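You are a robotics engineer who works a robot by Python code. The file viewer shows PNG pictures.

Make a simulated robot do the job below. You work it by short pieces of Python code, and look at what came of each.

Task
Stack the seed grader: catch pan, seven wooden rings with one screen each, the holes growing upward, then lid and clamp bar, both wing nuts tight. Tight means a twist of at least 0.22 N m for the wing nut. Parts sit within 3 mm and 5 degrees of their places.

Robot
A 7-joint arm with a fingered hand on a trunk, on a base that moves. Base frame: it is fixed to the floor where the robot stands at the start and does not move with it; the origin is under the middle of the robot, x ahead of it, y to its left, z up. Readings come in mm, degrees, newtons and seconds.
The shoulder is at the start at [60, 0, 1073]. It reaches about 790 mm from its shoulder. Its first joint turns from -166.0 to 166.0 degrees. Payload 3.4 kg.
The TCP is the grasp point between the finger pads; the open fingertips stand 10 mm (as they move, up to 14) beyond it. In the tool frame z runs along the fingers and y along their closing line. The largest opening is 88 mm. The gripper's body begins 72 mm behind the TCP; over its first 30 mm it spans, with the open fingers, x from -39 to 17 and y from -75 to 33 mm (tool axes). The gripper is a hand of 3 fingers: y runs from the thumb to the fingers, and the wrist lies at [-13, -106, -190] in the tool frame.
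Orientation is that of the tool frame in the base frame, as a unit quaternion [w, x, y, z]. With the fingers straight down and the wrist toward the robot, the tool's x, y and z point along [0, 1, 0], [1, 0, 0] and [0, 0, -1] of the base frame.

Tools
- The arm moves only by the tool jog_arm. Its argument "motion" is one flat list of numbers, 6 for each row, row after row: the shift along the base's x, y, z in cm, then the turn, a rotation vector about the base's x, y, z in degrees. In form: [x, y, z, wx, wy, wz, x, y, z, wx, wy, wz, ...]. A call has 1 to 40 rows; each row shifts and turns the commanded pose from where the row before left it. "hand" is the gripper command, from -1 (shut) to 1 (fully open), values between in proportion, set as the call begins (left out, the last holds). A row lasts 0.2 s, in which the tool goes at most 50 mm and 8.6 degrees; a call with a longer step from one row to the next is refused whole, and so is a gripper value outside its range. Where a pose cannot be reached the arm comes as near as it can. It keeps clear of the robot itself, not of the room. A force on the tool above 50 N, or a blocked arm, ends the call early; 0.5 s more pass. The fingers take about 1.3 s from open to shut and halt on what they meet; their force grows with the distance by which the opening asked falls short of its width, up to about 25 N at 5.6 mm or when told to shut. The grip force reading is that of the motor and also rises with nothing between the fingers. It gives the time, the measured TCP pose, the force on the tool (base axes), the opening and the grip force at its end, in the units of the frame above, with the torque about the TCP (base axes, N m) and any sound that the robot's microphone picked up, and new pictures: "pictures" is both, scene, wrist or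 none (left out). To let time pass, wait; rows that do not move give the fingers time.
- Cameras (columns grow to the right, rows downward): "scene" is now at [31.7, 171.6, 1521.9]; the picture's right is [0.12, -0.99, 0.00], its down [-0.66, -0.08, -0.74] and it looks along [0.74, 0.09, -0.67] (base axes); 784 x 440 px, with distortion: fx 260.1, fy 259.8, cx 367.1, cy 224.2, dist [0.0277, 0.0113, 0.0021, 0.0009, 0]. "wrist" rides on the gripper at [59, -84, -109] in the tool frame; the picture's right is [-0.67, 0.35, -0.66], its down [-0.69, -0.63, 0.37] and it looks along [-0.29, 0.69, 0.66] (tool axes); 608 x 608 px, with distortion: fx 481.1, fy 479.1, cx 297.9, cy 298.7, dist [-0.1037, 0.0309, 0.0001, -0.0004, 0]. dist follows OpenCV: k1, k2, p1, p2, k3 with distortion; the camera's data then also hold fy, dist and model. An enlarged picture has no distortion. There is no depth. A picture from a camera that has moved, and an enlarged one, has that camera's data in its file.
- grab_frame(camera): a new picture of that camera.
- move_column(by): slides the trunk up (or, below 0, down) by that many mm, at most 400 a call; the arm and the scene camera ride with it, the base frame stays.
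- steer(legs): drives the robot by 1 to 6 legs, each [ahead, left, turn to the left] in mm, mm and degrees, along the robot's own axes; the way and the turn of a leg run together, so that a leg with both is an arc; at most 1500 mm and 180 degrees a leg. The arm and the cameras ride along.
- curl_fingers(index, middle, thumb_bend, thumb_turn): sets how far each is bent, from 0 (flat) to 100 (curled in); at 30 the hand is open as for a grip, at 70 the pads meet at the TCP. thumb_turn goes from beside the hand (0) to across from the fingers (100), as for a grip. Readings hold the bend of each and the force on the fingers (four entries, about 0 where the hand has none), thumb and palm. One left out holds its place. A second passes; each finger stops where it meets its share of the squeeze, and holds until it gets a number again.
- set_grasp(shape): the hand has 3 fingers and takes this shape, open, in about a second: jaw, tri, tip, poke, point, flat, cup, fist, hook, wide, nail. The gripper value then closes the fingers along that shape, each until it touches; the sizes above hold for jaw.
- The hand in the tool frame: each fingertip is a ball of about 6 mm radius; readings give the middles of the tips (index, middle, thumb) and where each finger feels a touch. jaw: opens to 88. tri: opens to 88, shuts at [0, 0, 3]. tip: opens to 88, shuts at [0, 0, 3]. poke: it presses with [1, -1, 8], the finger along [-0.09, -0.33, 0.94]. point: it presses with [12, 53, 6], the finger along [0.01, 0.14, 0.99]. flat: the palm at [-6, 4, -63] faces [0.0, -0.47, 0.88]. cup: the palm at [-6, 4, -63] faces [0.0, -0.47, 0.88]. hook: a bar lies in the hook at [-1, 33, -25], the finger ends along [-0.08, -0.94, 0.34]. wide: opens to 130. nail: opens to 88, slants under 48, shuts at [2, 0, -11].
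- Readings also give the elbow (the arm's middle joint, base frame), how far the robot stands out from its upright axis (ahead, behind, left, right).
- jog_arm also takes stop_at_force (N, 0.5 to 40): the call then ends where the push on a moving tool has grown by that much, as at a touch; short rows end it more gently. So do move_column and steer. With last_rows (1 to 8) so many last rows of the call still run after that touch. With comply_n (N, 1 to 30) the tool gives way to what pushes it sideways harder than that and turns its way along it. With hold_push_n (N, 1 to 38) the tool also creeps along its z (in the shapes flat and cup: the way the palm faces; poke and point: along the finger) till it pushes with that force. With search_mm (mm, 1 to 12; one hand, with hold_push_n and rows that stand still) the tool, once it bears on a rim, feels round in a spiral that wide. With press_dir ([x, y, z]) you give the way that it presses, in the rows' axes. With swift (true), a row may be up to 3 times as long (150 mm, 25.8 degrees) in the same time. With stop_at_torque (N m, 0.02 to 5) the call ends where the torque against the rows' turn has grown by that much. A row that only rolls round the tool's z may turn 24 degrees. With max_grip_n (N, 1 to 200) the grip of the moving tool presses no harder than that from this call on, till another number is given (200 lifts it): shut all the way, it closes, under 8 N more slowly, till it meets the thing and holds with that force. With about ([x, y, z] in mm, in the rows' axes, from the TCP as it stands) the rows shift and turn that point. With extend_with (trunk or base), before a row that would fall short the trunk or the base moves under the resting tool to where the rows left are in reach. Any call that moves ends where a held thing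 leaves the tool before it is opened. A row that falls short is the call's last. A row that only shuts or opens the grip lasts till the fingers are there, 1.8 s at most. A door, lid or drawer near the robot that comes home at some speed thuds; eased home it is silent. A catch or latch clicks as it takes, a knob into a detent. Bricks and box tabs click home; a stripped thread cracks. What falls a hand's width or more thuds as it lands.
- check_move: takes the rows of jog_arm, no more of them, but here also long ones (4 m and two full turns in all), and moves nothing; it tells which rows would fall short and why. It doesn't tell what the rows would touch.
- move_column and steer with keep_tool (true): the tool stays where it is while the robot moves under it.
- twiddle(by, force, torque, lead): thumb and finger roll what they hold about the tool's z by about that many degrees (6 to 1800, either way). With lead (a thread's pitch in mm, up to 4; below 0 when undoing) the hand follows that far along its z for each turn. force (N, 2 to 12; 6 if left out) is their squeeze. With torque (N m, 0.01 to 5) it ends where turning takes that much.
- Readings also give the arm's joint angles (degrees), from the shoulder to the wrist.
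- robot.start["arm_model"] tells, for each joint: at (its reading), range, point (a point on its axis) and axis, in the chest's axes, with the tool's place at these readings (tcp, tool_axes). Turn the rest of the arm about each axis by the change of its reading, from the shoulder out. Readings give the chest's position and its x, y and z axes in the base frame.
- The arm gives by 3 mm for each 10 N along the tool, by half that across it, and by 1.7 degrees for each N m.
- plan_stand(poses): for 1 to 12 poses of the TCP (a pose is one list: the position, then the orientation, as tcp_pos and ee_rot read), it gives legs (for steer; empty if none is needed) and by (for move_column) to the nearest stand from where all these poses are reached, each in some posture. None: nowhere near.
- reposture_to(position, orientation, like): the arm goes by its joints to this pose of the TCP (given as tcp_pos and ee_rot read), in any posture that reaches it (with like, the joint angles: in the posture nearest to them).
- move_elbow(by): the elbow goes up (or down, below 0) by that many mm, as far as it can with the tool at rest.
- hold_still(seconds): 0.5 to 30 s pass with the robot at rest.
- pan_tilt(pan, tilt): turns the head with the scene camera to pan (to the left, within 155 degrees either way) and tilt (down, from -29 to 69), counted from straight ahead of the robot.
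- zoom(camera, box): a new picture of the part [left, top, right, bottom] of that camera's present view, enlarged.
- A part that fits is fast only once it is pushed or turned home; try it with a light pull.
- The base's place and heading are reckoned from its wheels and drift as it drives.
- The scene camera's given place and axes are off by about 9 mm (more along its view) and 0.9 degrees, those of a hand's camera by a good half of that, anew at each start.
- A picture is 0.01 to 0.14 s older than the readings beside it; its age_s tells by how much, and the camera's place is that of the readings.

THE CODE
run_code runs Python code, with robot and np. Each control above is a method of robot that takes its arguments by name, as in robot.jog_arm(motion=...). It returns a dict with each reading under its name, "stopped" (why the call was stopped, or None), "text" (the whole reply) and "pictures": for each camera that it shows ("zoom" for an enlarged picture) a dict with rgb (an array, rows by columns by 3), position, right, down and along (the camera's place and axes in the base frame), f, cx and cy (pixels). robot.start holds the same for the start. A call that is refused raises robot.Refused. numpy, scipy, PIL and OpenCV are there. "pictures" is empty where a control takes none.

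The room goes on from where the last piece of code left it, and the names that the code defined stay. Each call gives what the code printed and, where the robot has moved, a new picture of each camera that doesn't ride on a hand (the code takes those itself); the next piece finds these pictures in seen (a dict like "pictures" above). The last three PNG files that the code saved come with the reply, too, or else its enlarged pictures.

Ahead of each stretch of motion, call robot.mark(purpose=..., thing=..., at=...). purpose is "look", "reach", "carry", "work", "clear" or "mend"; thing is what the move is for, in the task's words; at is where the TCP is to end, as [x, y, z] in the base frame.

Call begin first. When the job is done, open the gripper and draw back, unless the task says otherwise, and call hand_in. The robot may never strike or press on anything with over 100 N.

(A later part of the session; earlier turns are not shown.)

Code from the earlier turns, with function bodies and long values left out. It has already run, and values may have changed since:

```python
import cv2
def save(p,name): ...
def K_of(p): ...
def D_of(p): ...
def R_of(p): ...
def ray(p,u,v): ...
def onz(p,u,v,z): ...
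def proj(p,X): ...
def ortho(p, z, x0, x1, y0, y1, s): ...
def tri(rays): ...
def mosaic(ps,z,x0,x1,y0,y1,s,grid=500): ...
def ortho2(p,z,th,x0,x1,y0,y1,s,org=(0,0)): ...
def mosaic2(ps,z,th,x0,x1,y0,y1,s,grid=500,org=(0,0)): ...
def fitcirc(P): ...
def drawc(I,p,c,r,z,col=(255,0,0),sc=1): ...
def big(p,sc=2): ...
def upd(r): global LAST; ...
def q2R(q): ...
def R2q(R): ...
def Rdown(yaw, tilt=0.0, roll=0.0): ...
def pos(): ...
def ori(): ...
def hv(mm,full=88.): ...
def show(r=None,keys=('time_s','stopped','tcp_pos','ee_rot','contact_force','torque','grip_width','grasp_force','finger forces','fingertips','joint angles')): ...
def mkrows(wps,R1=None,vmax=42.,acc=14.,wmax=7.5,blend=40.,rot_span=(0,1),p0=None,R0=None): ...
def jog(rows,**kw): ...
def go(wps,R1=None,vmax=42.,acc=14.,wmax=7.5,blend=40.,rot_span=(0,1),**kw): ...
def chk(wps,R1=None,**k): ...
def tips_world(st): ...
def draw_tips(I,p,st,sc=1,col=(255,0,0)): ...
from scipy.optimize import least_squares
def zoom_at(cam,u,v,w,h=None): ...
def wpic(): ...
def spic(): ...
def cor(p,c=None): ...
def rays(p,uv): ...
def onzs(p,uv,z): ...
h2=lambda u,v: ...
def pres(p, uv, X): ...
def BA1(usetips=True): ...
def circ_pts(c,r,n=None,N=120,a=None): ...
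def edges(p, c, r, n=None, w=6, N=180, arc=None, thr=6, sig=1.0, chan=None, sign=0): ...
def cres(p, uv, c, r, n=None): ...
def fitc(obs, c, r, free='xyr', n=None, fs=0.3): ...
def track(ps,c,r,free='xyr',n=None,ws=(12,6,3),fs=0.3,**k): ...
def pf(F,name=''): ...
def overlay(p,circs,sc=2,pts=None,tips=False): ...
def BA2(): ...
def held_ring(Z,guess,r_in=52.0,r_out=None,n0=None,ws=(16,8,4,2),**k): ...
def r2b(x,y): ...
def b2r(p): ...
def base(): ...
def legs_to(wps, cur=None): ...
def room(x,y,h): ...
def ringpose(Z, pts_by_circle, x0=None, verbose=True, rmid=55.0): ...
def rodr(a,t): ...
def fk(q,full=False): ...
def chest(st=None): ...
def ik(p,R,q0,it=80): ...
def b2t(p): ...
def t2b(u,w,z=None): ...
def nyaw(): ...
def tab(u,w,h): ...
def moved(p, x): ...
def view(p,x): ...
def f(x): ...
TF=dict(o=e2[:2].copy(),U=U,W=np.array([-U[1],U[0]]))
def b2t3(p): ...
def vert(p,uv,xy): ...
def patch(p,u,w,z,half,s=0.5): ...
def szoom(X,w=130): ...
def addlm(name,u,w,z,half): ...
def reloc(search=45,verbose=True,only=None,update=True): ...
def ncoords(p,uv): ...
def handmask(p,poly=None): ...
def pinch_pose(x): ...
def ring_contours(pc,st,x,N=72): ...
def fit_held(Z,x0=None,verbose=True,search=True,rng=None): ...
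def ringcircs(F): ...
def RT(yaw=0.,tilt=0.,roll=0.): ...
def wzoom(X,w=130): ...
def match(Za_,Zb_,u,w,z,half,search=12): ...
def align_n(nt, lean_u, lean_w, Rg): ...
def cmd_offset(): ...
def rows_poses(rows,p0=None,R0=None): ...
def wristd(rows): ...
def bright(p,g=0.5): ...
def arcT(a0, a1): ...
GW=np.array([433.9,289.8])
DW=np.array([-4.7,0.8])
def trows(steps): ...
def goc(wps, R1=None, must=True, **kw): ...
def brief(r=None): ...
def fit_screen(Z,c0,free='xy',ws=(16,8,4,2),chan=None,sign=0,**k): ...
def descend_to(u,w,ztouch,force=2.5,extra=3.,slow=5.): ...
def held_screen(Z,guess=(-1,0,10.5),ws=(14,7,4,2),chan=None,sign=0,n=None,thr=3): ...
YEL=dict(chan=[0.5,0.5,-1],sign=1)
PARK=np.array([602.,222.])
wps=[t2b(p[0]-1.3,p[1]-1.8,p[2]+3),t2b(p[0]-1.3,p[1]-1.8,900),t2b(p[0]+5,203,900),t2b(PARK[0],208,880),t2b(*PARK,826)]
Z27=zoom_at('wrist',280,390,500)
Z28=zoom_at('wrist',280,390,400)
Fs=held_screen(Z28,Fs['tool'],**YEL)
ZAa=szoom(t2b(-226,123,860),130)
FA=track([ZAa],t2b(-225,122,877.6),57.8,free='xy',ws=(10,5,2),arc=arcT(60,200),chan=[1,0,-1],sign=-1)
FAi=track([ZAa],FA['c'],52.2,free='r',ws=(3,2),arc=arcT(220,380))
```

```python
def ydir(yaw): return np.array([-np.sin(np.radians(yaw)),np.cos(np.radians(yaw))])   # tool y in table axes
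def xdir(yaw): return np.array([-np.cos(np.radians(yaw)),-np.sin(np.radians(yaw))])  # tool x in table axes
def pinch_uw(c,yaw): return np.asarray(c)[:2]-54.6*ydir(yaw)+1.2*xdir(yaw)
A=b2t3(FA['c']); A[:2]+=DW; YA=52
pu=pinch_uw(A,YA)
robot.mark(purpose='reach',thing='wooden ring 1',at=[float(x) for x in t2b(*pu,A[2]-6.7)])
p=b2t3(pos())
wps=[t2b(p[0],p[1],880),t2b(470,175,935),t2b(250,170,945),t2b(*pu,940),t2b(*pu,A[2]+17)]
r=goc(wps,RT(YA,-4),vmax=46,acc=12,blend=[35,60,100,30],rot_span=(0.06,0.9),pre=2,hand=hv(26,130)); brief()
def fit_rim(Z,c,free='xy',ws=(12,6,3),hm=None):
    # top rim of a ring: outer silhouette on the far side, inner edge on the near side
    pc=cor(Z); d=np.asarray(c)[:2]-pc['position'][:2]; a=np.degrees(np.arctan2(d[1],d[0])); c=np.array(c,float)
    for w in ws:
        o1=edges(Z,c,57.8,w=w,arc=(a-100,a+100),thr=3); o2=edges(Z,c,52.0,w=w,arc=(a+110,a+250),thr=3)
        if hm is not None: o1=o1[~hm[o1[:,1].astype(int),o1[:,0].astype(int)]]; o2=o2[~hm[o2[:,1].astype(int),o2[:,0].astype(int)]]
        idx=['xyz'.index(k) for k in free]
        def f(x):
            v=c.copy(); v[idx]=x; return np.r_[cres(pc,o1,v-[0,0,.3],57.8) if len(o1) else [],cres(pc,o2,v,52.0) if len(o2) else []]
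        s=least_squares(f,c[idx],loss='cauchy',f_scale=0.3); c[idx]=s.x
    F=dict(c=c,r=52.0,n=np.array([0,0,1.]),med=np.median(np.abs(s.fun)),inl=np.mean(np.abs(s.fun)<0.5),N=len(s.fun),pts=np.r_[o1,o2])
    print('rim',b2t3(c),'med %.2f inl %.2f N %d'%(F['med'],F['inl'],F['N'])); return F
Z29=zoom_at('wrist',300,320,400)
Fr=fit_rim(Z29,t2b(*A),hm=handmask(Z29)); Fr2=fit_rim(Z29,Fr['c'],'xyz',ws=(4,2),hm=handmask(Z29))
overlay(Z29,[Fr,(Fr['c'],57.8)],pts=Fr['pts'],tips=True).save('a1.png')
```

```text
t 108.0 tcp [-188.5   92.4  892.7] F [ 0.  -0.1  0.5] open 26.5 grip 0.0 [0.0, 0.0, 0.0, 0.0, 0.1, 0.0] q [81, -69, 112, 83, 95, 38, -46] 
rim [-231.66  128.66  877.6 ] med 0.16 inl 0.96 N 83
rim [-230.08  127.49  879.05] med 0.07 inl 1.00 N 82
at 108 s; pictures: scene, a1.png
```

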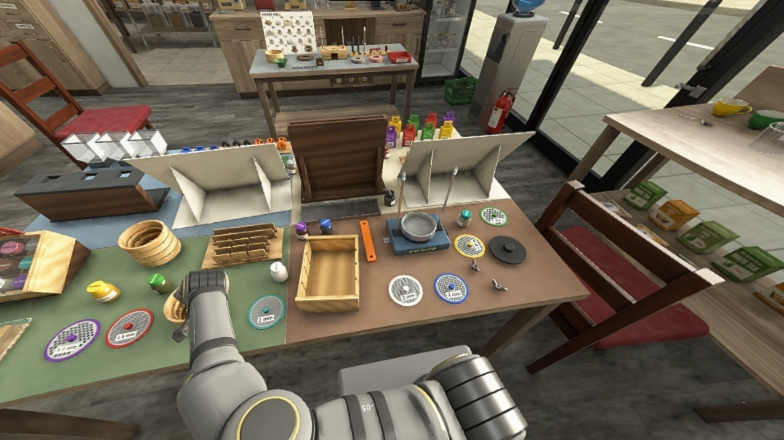

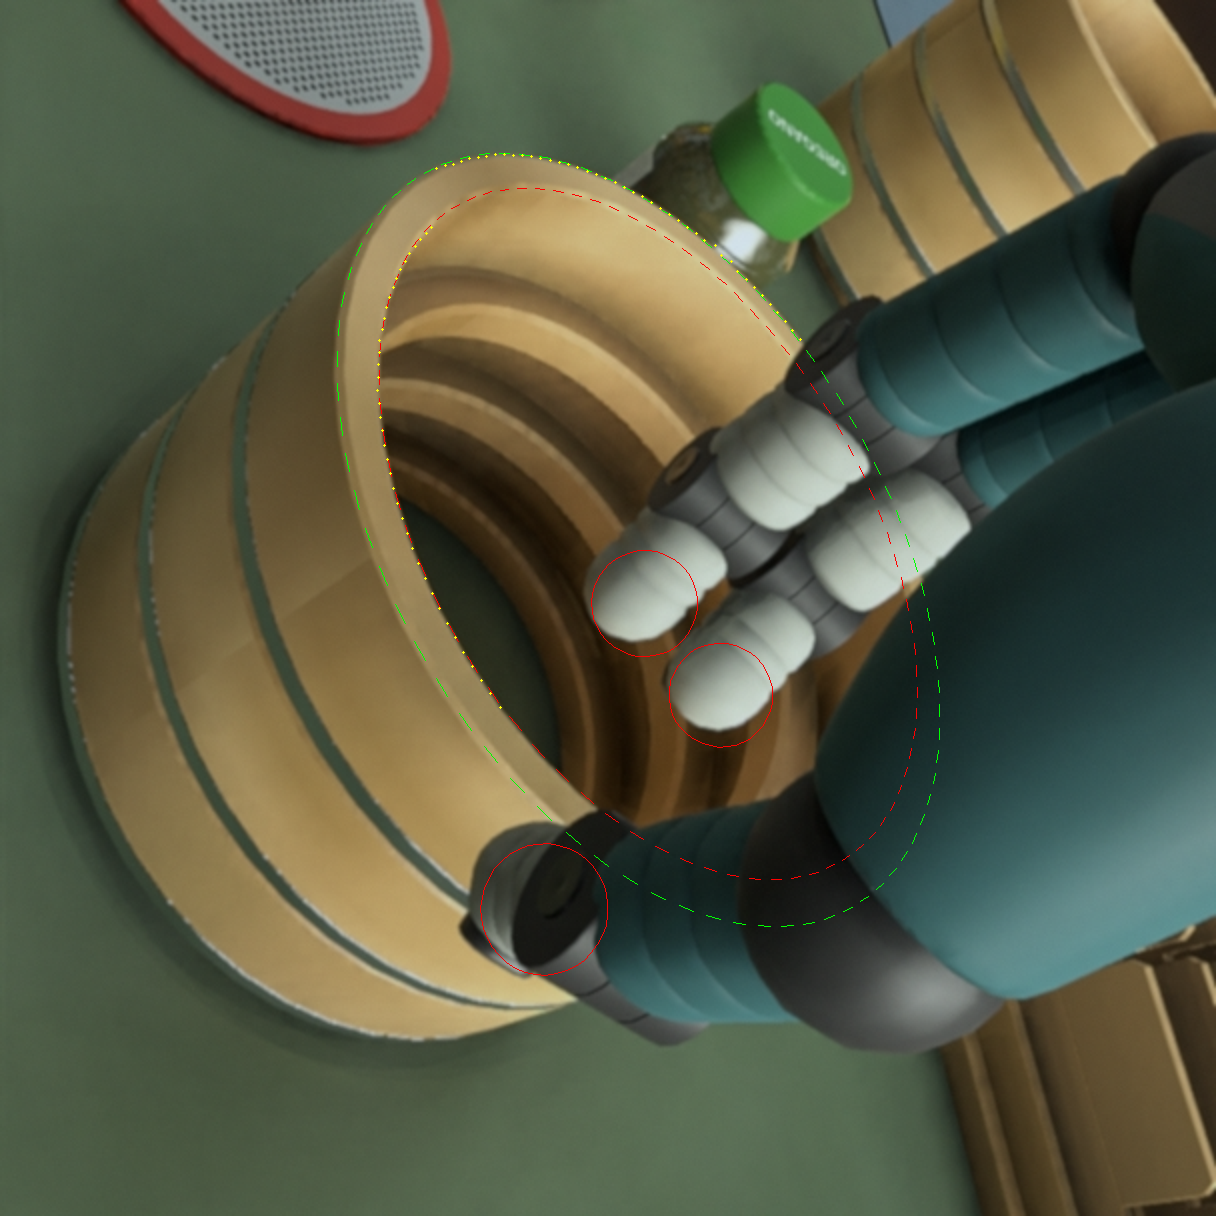

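```python
Zg1=szoom(t2b(400,270,830),150); big(Zg1).save('a2.png')
def pinch_ring(c,yaw,depth=10.):
    pu=pinch_uw(c,yaw); p=b2t3(pos()); off=cmd_offset(); dz=c[2]-depth+2.8-(p[2]+off[2]); du,dw=pu-p[:2]
    r=jog(trows([(du/2,dw/2,dz*0.25),(du/2,dw/2,dz*0.35),(0,0,dz*0.25),(0,0,dz*0.15)])); brief()
    r=jog([[0]*6]*2,hand=-1,max_grip_n=200); brief()
A=b2t3((Fr['c']+Fr2['c'])/2)
pinch_ring(A,YA)
robot.mark(purpose='carry',thing='wooden ring 1',at=[float(x) for x in t2b(GW[0],GW[1]-55,887)])
r=goc([pos()+[0,0,32]],None,vmax=12,acc=4); brief()
Z30=zoom_at('wrist',300,320,400); Hd=fit_held(Z30,[0,10,0,10,0,0],rng=(6,10,3))
overlay(Z30,ringcircs(Hd),pts=Hd['pts']).save('a1.png')
```

```text
t 109.3 tcp [-188.3   93.2  870.7] F [-0.1 -0.3  0.2] open 26.5 grip 0.0 [0.0, 0.0, 0.1, 0.0, 0.0, 0.0] q [82, -71, 114, 83, 98, 37, -48] 
t 111.0 tcp [-188.4   93.   870.7] F [ 0.2 -0.4  0.6] open 0.0 grip 25.2 [15.3, 9.7, 0.1, 0.0, 24.4, 0.0] q [82, -71, 114, 83, 98, 36, -48] 
   >> mean force: [-0.31, -0.2, 0.09] / touch: [[5.6, 0.3, 3.1], [-11.8, -0.4, 3.4], [-0.5, -5.0, 1.9]]
t 112.7 tcp [-189.6   93.8  901.9] F [0.1 0.6 0.5] open 0.0 grip 25.2 [15.6, 9.8, 0.0, 0.1, 25.4, 0.0] q [81, -68, 111, 83, 94, 39, -45] 
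   >> touch: [[4.6, 2.3, 3.3], [-7.8, -0.3, 2.5], [0.8, -4.4, 1.3]]
held: yaw 2.8 tilt 9.9 roll 3.4 depth 8.3 slack -1.2 0.0 | table c [-229.59  130.3   902.1 ] lean u,w [-2.17  6.04] med 0.17 N 165
at 113 s; pictures: scene, a2.png, a1.png
```

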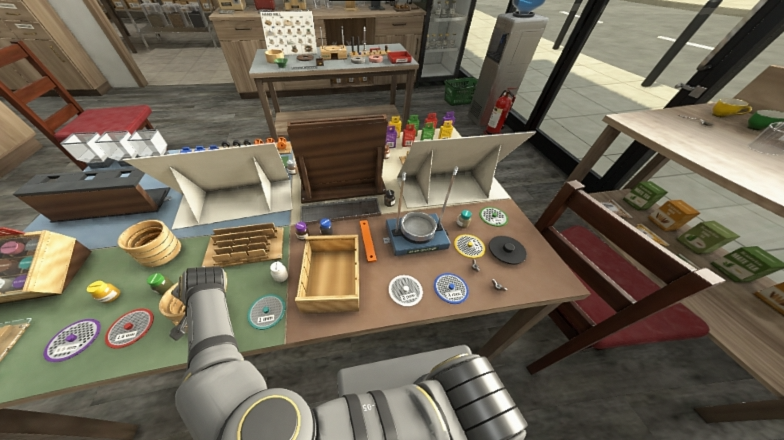

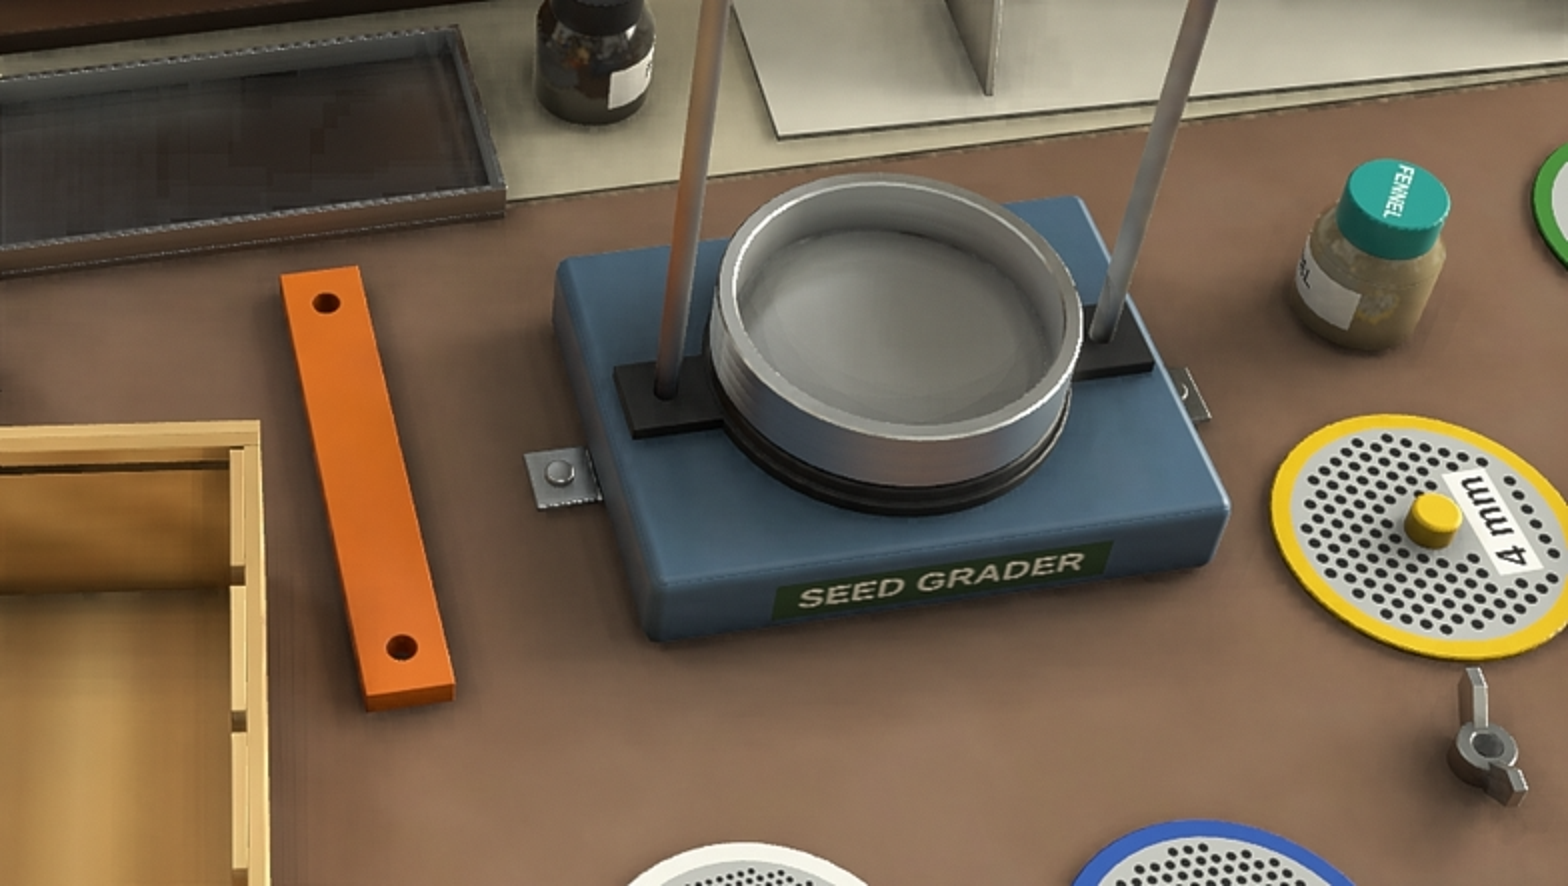

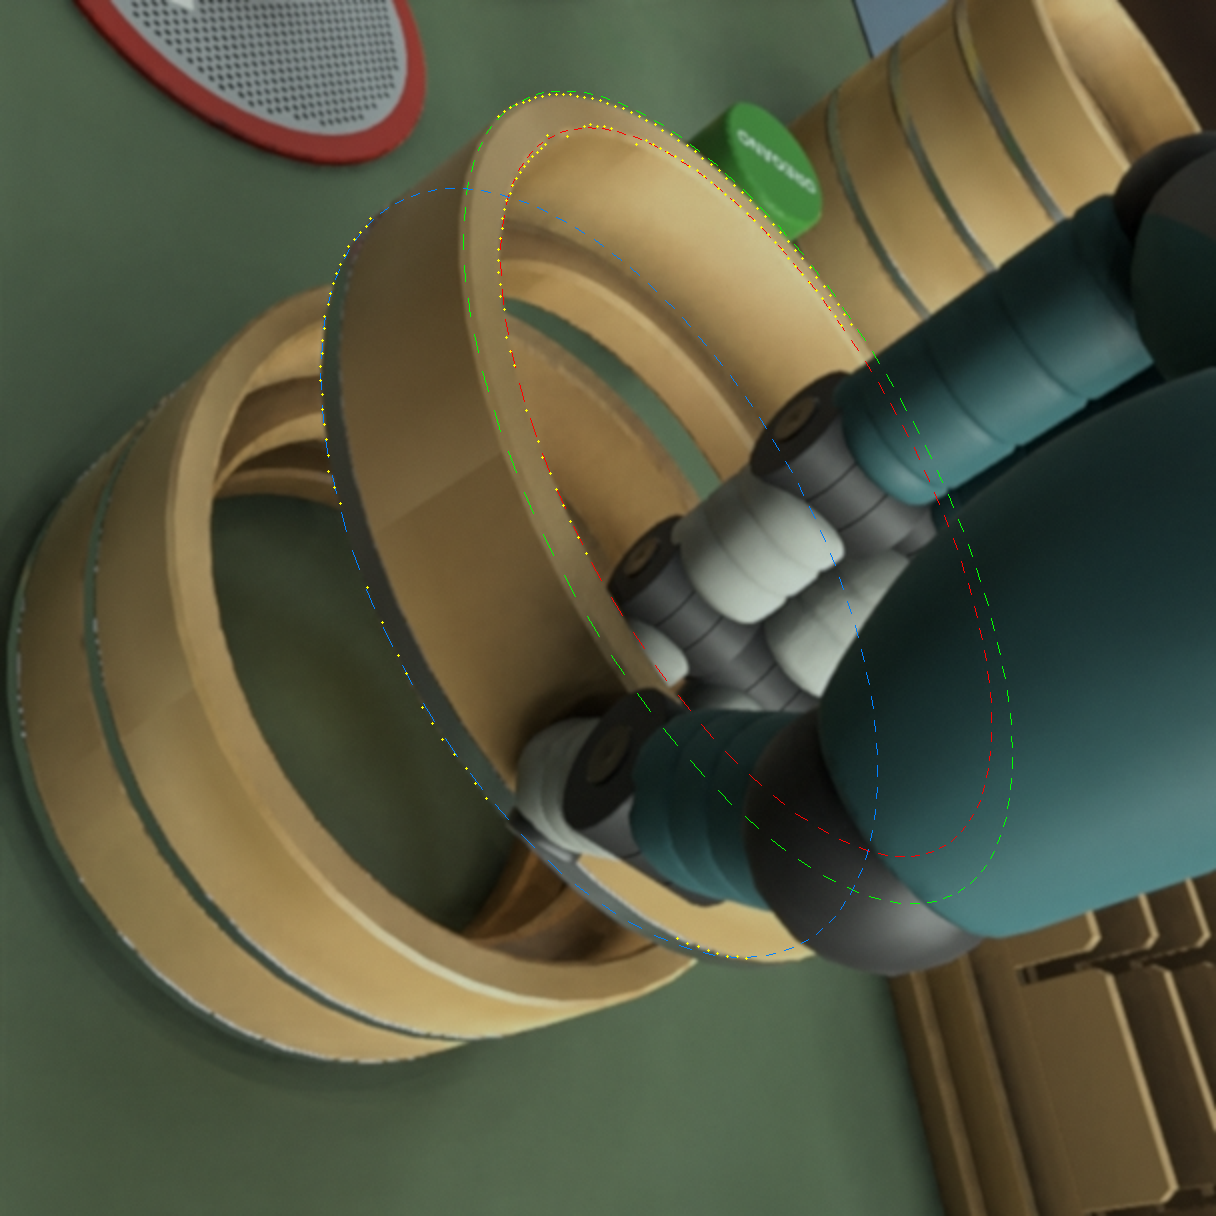

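```python
TOP=np.array([434.1,290.4,870.4])     # centre of the stack's top rim, table axes
def carry_ring(Hd,via,lean=4.5,gap=13.,vmax=42):
    R1=align_n(Hd['nt'],0,lean,RT(0,-5))
    pre=t2b(TOP[0],TOP[1]+0.5,TOP[2]+29+gap)-R1@Hd['ct']; tp=b2t3(pre)
    zc=max(945.,tp[2]+12)
    wps=[t2b(*v) for v in via(zc)]+[t2b(tp[0],150,zc),t2b(tp[0],tp[1]-6,tp[2]+8),pre]
    bl=[35]*(len(wps)-3)+[38,12]
    rows=mkrows(wps,R1,vmax=vmax,acc=8,blend=bl,rot_span=(0.08,0.75),p0=pos()+cmd_offset())
    cs=np.array([b2t3(p+R@Hd['ct']) for p,R in rows_poses(rows)]); cs=np.concatenate([np.linspace(a,b,6) for a,b in zip(cs[:-1],cs[1:])])
    clr=min(np.linalg.norm(cs[:,:2]-[GW[0]+s*74,GW[1]],axis=1).min() for s in(-1,1))-62
    print('rod clearance %.1f'%clr); assert clr>7
    return goc(wps,R1,vmax=vmax,acc=8,blend=bl,rot_span=(0.08,0.75))
def heldmask(Z,Hd):
    m=handmask(Z).astype(np.uint8); P=np.r_[circ_pts(Hd['c'],59,Hd['n']),circ_pts(Hd['c']-24*Hd['n'],59,Hd['n']),circ_pts(Hd['c']-29.5*Hd['n'],52,Hd['n'])]
    cv2.fillConvexPoly(m,cv2.convexHull(np.round(proj(cor(Z),P)).astype(np.int32)),1); return cv2.dilate(m,np.ones((7,7)))>0
def fit_below(Z,c,hm,ws=(7,4,2)):
    # the lower part's rim under a held part: inner edge, and the outer bottom edge of its wall
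    pc=cor(Z); d=np.asarray(c)[:2]-pc['position'][:2]; a=np.degrees(np.arctan2(d[1],d[0])); c=np.array(c,float); Zb_=bright(Z,.7)
    for w in ws:
        o1=edges(Zb_,c,52.0,w=w,arc=(a+95,a+265),thr=2); o1=o1[~hm[o1[:,1].astype(int),o1[:,0].astype(int)]]
        s=least_squares(lambda x:cres(pc,o1,np.r_[x,c[2]],52.0),c[:2],loss='cauchy',f_scale=0.25); c[:2]=s.x
    F=dict(c=c,r=52.0,n=np.array([0,0,1.]),pts=o1); print('below',b2t3(c),'med %.2f inl %.2f N %d'%(np.median(np.abs(s.fun)),np.mean(np.abs(s.fun)<0.5),len(s.fun))); return F
p=b2t3(pos())
r=carry_ring(Hd,lambda zc:[(p[0]+10,p[1],zc),(250,140,zc+5)]); brief(); print('cmd-meas',cmd_offset())
Z31=zoom_at('wrist',290,340,440); Hd=fit_held(Z31,Hd['x'],rng=(7.5,4,6))
Fb=fit_below(Z31,t2b(*TOP),heldmask(Z31,Hd))
overlay(bright(Z31,.7),ringcircs(Hd)+[Fb,(Fb['c'],57.8)],pts=Fb['pts']).save('a1.png')
```

```text
rod clearance 11.2
t 118.0 tcp [431.2 241.  914.6] F [ 0.8 -0.5 -1.2] open 0.0 grip 24.8 [13.5, 11.1, 0.1, 0.0, 24.6, 0.1] q [141, -48, 110, 117, 107, 44, -96] 
   >> touch: [[6.3, 1.0, 2.8], [-8.3, 1.0, 3.0], [0.5, -4.8, 2.2]]
cmd-meas [ 1.96 -3.   -3.29]
held: yaw -1.0 tilt 10.2 roll 2.6 depth 7.7 slack -0.9 -0.0 | table c [431.18 295.32 914.57] lean u,w [-1.1   5.16] med 0.21 N 186
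below [434.08 290.4  870.4 ] med 0.06 inl 1.00 N 65
at 118 s; pictures: scene, a1.png
```

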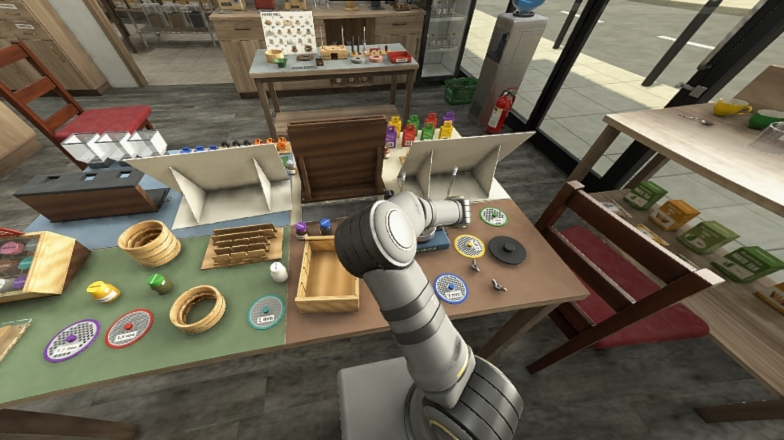

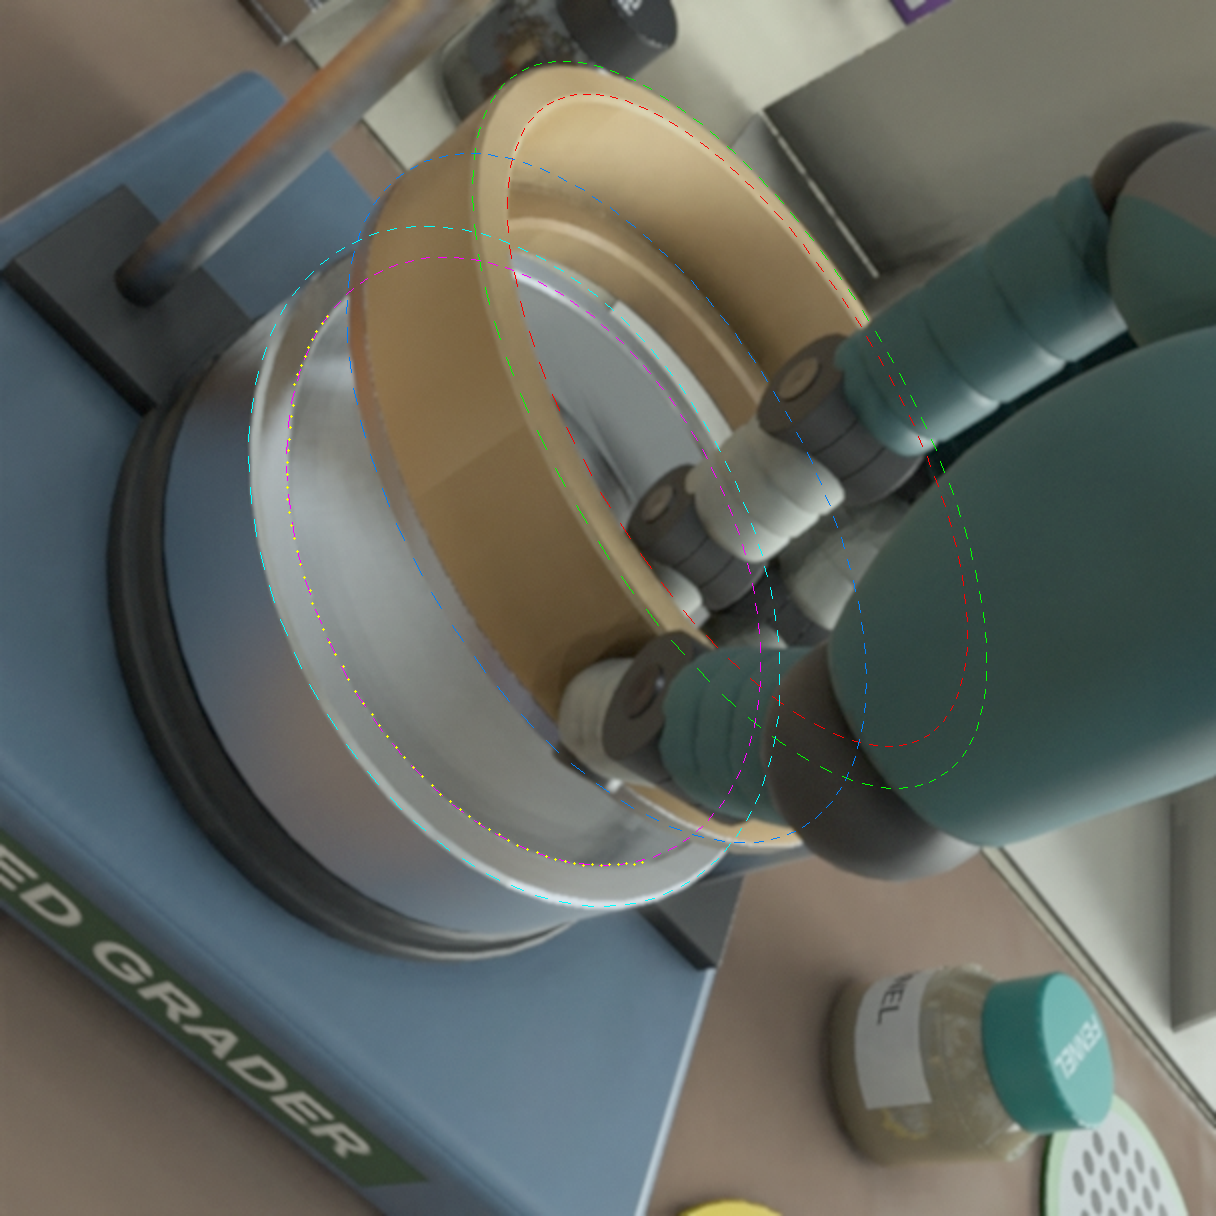

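```python
def offT():
    o=cmd_offset(); return np.array([o[:2]@TF['U'],o[:2]@TF['W'],o[2]])
def seat_ring(Hd,low,force=3.,bias=0.8,H=24.):
    low=np.asarray(low,float); c=b2t3(Hd['c']); p=b2t3(pos()); n=Hd['n']; ln=np.array([n[:2]@TF['U'],n[:2]@TF['W']])
    # where the TCP has to be when the part lies level and centred
    want=p[:2]+(low[:2]+[0,bias]-c[:2])+np.array([ln[0]*12,ln[1]*7.5])
    zfin=p[2]+(low[2]+H-c[2])-55*ln[1]
    lowest=c[2]-(H+5)-50.5*np.linalg.norm(ln); d1=min(0,low[2]+1.5-lowest)
    o=offT(); d=np.r_[want-p[:2]-o[:2],d1-o[2]]
    jog(trows([d*[.5,.5,.3],d*[.5,.5,.4],d*[0,0,.3]])); brief()
    p=b2t3(pos()); o=offT(); e=want-p[:2]; print('left to correct',e,'cmd-meas',o,'zfin %.1f'%zfin)
    e=0.5*(e+(e-o[:2])); dz=zfin-2.5-(p[2]+o[2]); k=int(np.ceil(abs(dz)/2.2))
    r=jog(trows([(e[0]/2,e[1]/2,dz/k)]*2+[(0,0,dz/k)]*(k-2)),stop_at_force=force); brief(); print('miss',b2t3(pos())-np.r_[want,zfin])
    return r
r=seat_ring(Hd,b2t3(Fb['c']))
Z32=zoom_at('wrist',300,320,420); Hd=fit_held(Z32,Hd['x']-[0,5,0,0,0,0],rng=(6,6,3))
overlay(bright(Z32,.7),ringcircs(Hd)+[(t2b(*TOP),57.8)]).save('a1.png')
```

```text
t 119.7 tcp [434.3 239.1 908.2] F [ 0.5 -0.2 -1.5] open 0.0 grip 25.2 [13.5, 11.3, 0.1, 0.0, 24.8, 0.1] q [142, -48, 111, 117, 109, 45, -97] 
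   >> touch: [[5.6, 1.6, 3.1], [-8.8, 0.2, 1.6], [0.2, -5.2, 2.1]]
left to correct [-0.39 -1.59] cmd-meas [-0.36 -1.6  -2.62] zfin 889.5
t 121.9 tcp [433.7 236.3 893.4] F [0.3 1.1 1.6] open 0.0 grip 25.1 [14.2, 11.9, 0.1, 0.1, 25.8, 0.0] q [143, -50, 113, 118, 113, 45, -100] | stopped
   >> touch: [[5.9, 1.1, 3.0], [-9.3, -1.0, 1.9], [1.4, -5.2, 1.8]] / stopped in row 8: the force on the tool changed by as much as was asked; the commanded pose now lies on the row's line, as far along as the tool got
miss [-0.2  -1.18  3.92]
held: yaw 0.9 tilt 6.7 roll 3.4 depth 8.1 slack -1.4 0.0 | table c [435.3  289.86 897.31] lean u,w [-0.21  1.5 ] med 0.20 N 172
at 122 s; pictures: scene, a1.png
```

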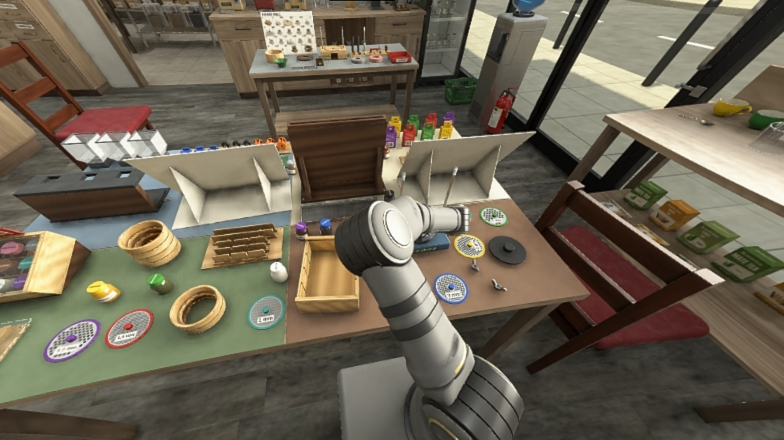

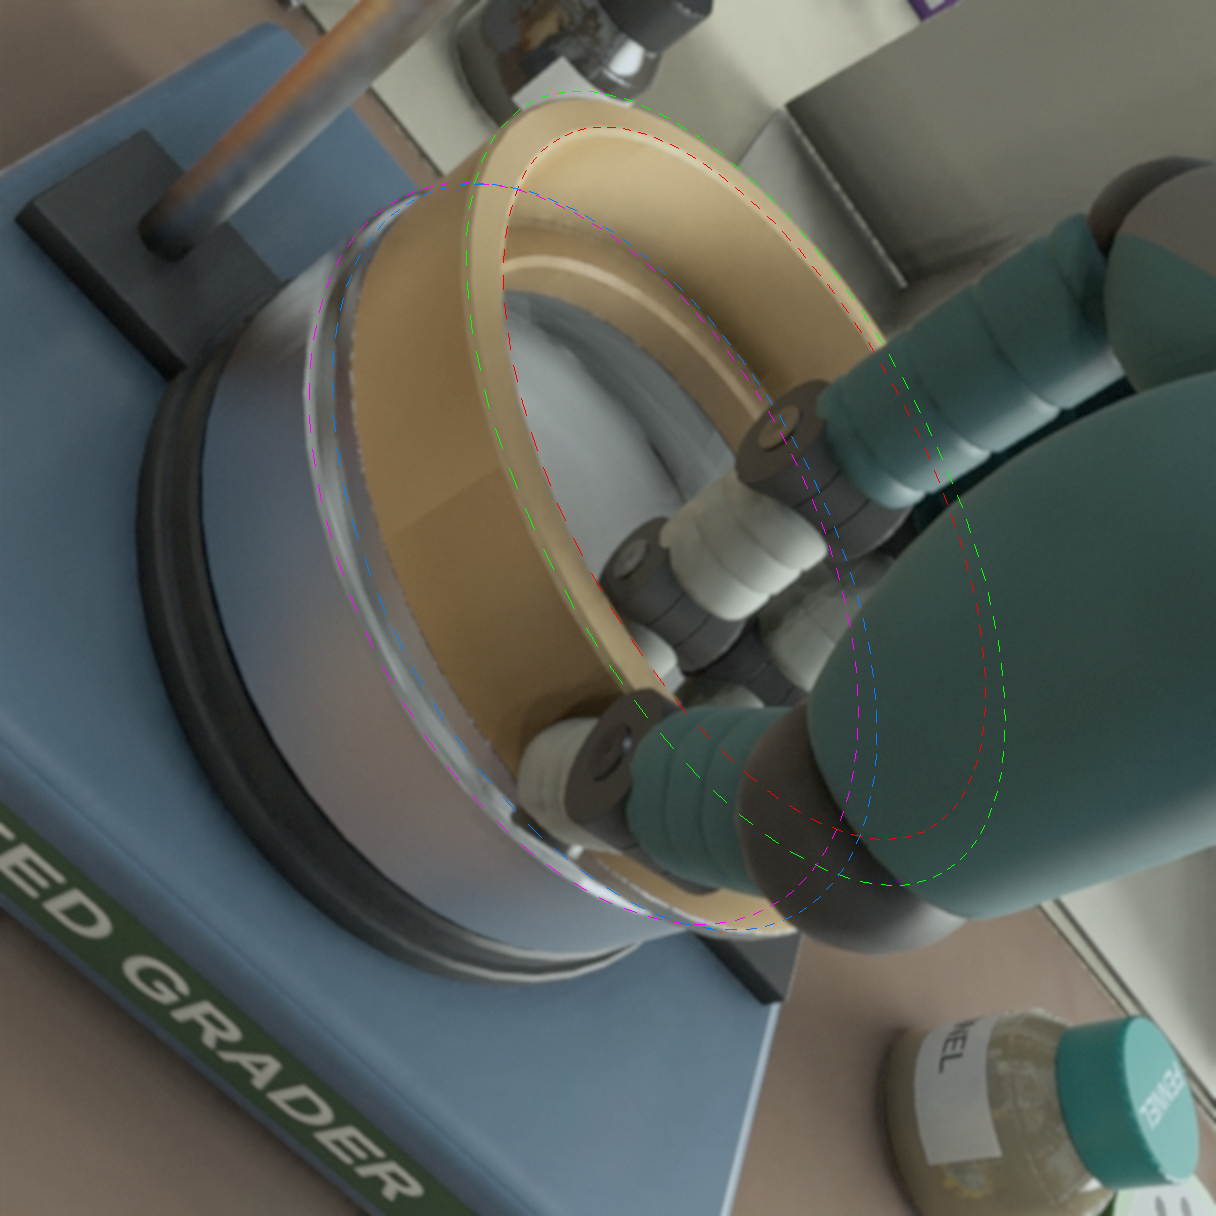

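```python
print(offT())
r=jog(trows([(-0.6,0.7,0),(-0.6,0.7,-0.3),(0,0,-1),(0,0,-1.2),(0,0,-1.2),(0,0,-1.2)]),stop_at_force=3); brief(); print(offT())
Z33=zoom_at('wrist',300,320,420); Hd=fit_held(Z33,Hd['x']-[0,1,0,0,0,0],rng=(3,4,3))
overlay(bright(Z33,.7),ringcircs(Hd)+[(t2b(*TOP),57.8)]).save('a1.png')
```

```text
[-0.28  0.35 -0.61]
t 123.6 tcp [432.1 238.9 889. ] F [-0.2  0.4 -0.5] open 0.0 grip 24.8 [14.0, 11.7, 0.0, 0.0, 25.0, 0.0] q [143, -51, 113, 118, 114, 45, -100] 
   >> touch: [[6.0, 0.5, 2.8], [-8.9, -0.7, 2.3], [-0.1, -5.0, 1.9]]
[ 0.16 -0.77 -1.21]
held: yaw 2.2 tilt 5.1 roll 3.2 depth 7.9 slack -2.0 0.0 | table c [434.74 291.54 894.3 ] lean u,w [-0.43 -0.17] med 0.18 N 171
at 124 s; pictures: scene, a1.png
```

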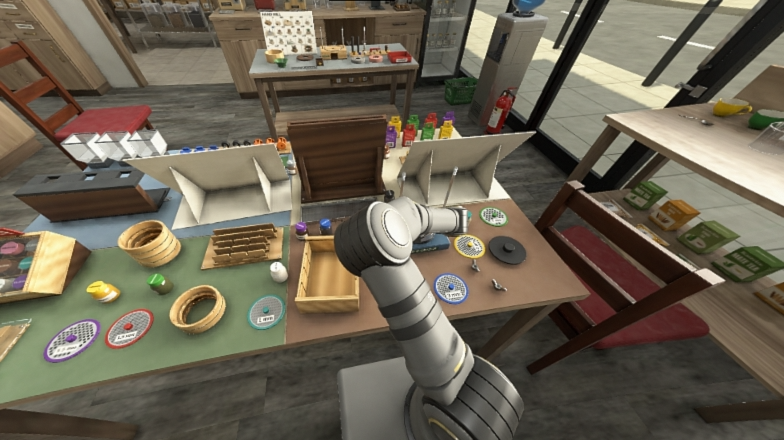

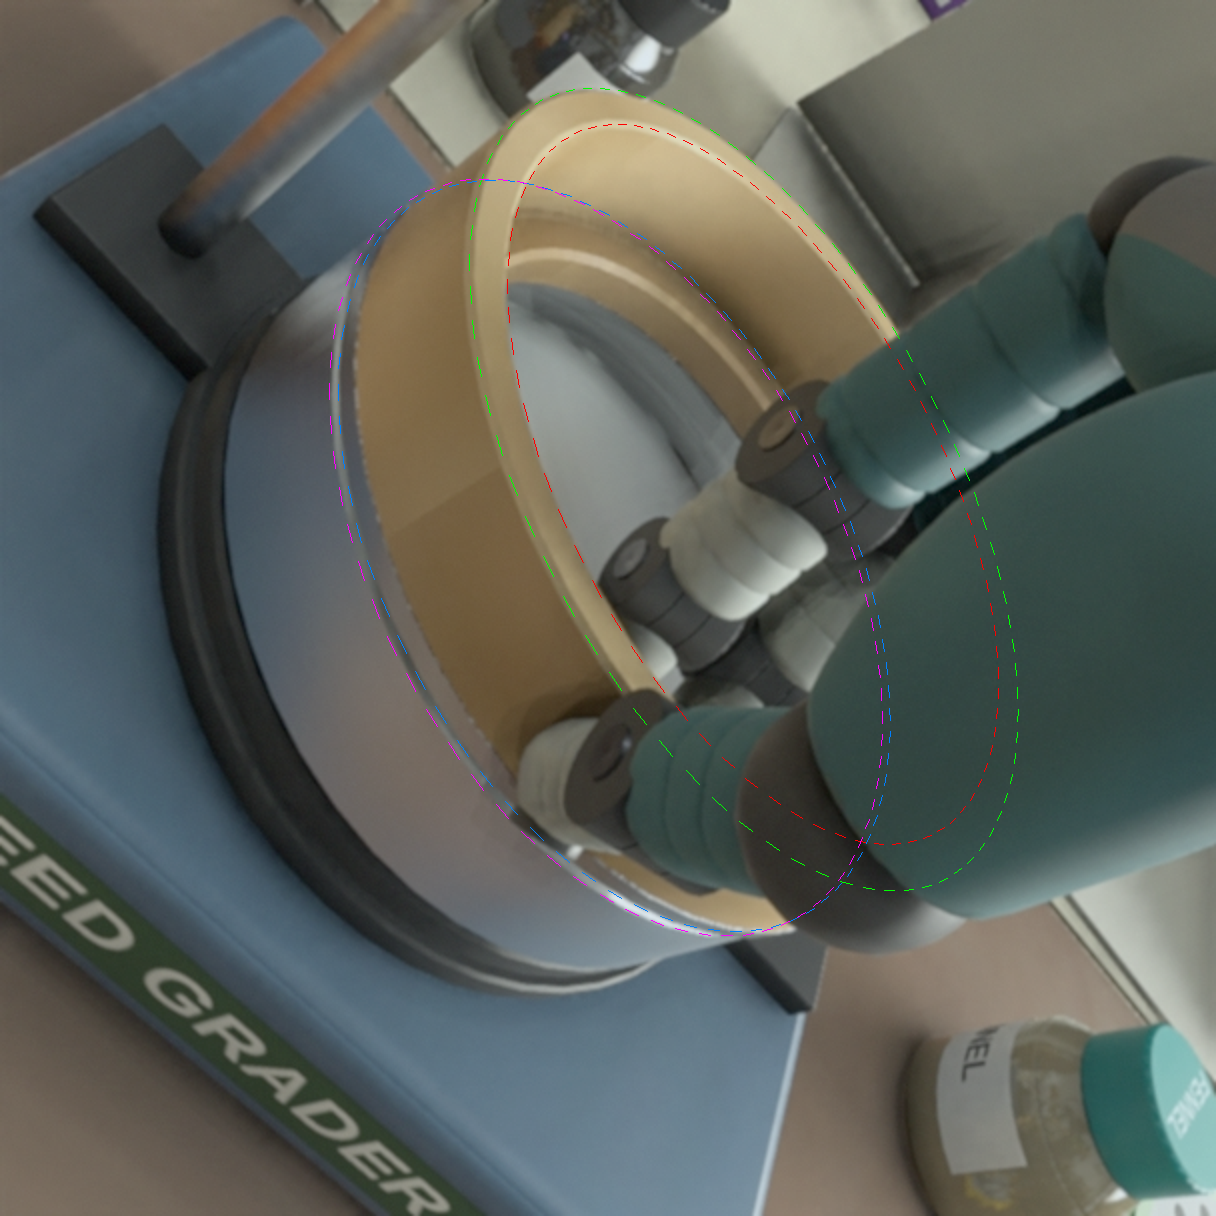

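```python
r=jog(trows([(0,-0.6,-0.2),(0,-0.6,0)])); brief()
Z34=zoom_at('wrist',300,320,420); Hd=fit_held(Z34,Hd['x'],search=False)
# the 1 mm screen, by the head camera
Zs=szoom(t2b(-55,98,803),130); F=fit_screen(Zs,t2b(-55,98,802.7),ws=(6,3,2)); pf(F); S1=b2t3(F['c']); S1[:2]+=DW; print(S1)
def knob_uw(c,yaw): return np.asarray(c)[:2]+0.3*xdir(yaw)-0.8*ydir(yaw)
Y1=38; ku=knob_uw(S1,Y1)
robot.mark(purpose='reach',thing='1 mm screen',at=[float(x) for x in t2b(*ku,812.8)])
p=b2t3(pos())
wps=[t2b(p[0],p[1],p[2]+40),t2b(p[0]-20,165,935),t2b(60,120,935),t2b(*ku,890),t2b(*ku,834)]
r=goc(wps,RT(Y1),vmax=46,acc=12,blend=[20,40,60,40],rot_span=(0.12,0.85),pre=3,hand=hv(30,130)); brief()
Z35=zoom_at('wrist',250,390,400)
Fs=fit_screen(Z35,t2b(*S1),chan=[1,-0.5,-0.5],sign=-1,thr=3); pf(Fs); print(b2t3(Fs['c']))
Fs2=fit_screen(Z35,Fs['c'],free='xyz',ws=(3,2),chan=[1,-0.5,-0.5],sign=-1,thr=3); print(b2t3(Fs2['c']))
overlay(Z35,[Fs,(Fs['c']+[0,0,10.3],8)],tips=True).save('a1.png')
Zt=szoom(t2b(*GW,890),130); Ft=fit_rim(Zt,t2b(GW[0]-DW[0],GW[1]-DW[1],894.4),ws=(6,3)); print('ring 1 by head camera',b2t(Ft['c'])+DW)
overlay(Zt,[Ft,(Ft['c'],57.8)]).save('a2.png')
```

```text
t 124.2 tcp [432.7 235.9 887.3] F [0.2 1.1 0. ] open 0.0 grip 25.1 [13.9, 11.9, 0.1, 0.0, 24.9, 0.1] q [143, -51, 113, 118, 114, 45, -101] 
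   >> touch: [[5.8, 1.0, 3.2], [-8.7, -0.7, 1.7], [0.1, -5.2, 2.1]]
held: yaw 1.6 tilt 6.5 roll 0.5 depth 11.9 slack -3.7 0.0 | table c [434.27 287.17 895.33] lean u,w [-3.07  1.32] med 0.18 N 97
 c [1040.47 -777.19  802.7 ] r 44.31 tilt [0. 0.] med 0.30 inl 0.92 N 180
[-60.56  98.64 802.7 ]
t 130.4 tcp [-60.7  97.9 834.5] F [-1.3 -0.  -0.1] open 30.0 grip 0.0 [0.0, 0.1, 0.0, 0.0, 0.0, 0.0] q [80, -60, 120, 109, 107, 29, -62] 
 c [1034.13 -780.31  802.7 ] r 44.31 tilt [0. 0.] med 0.06 inl 1.00 N 146
[-62.59 100.01 802.7 ]
[-62.57  99.88 802.93]
rim [439.22 287.45 894.4 ] med 0.08 inl 0.90 N 163
ring 1 by head camera [434.52 288.25]
at 130 s; pictures: scene, a1.png, a2.png
```

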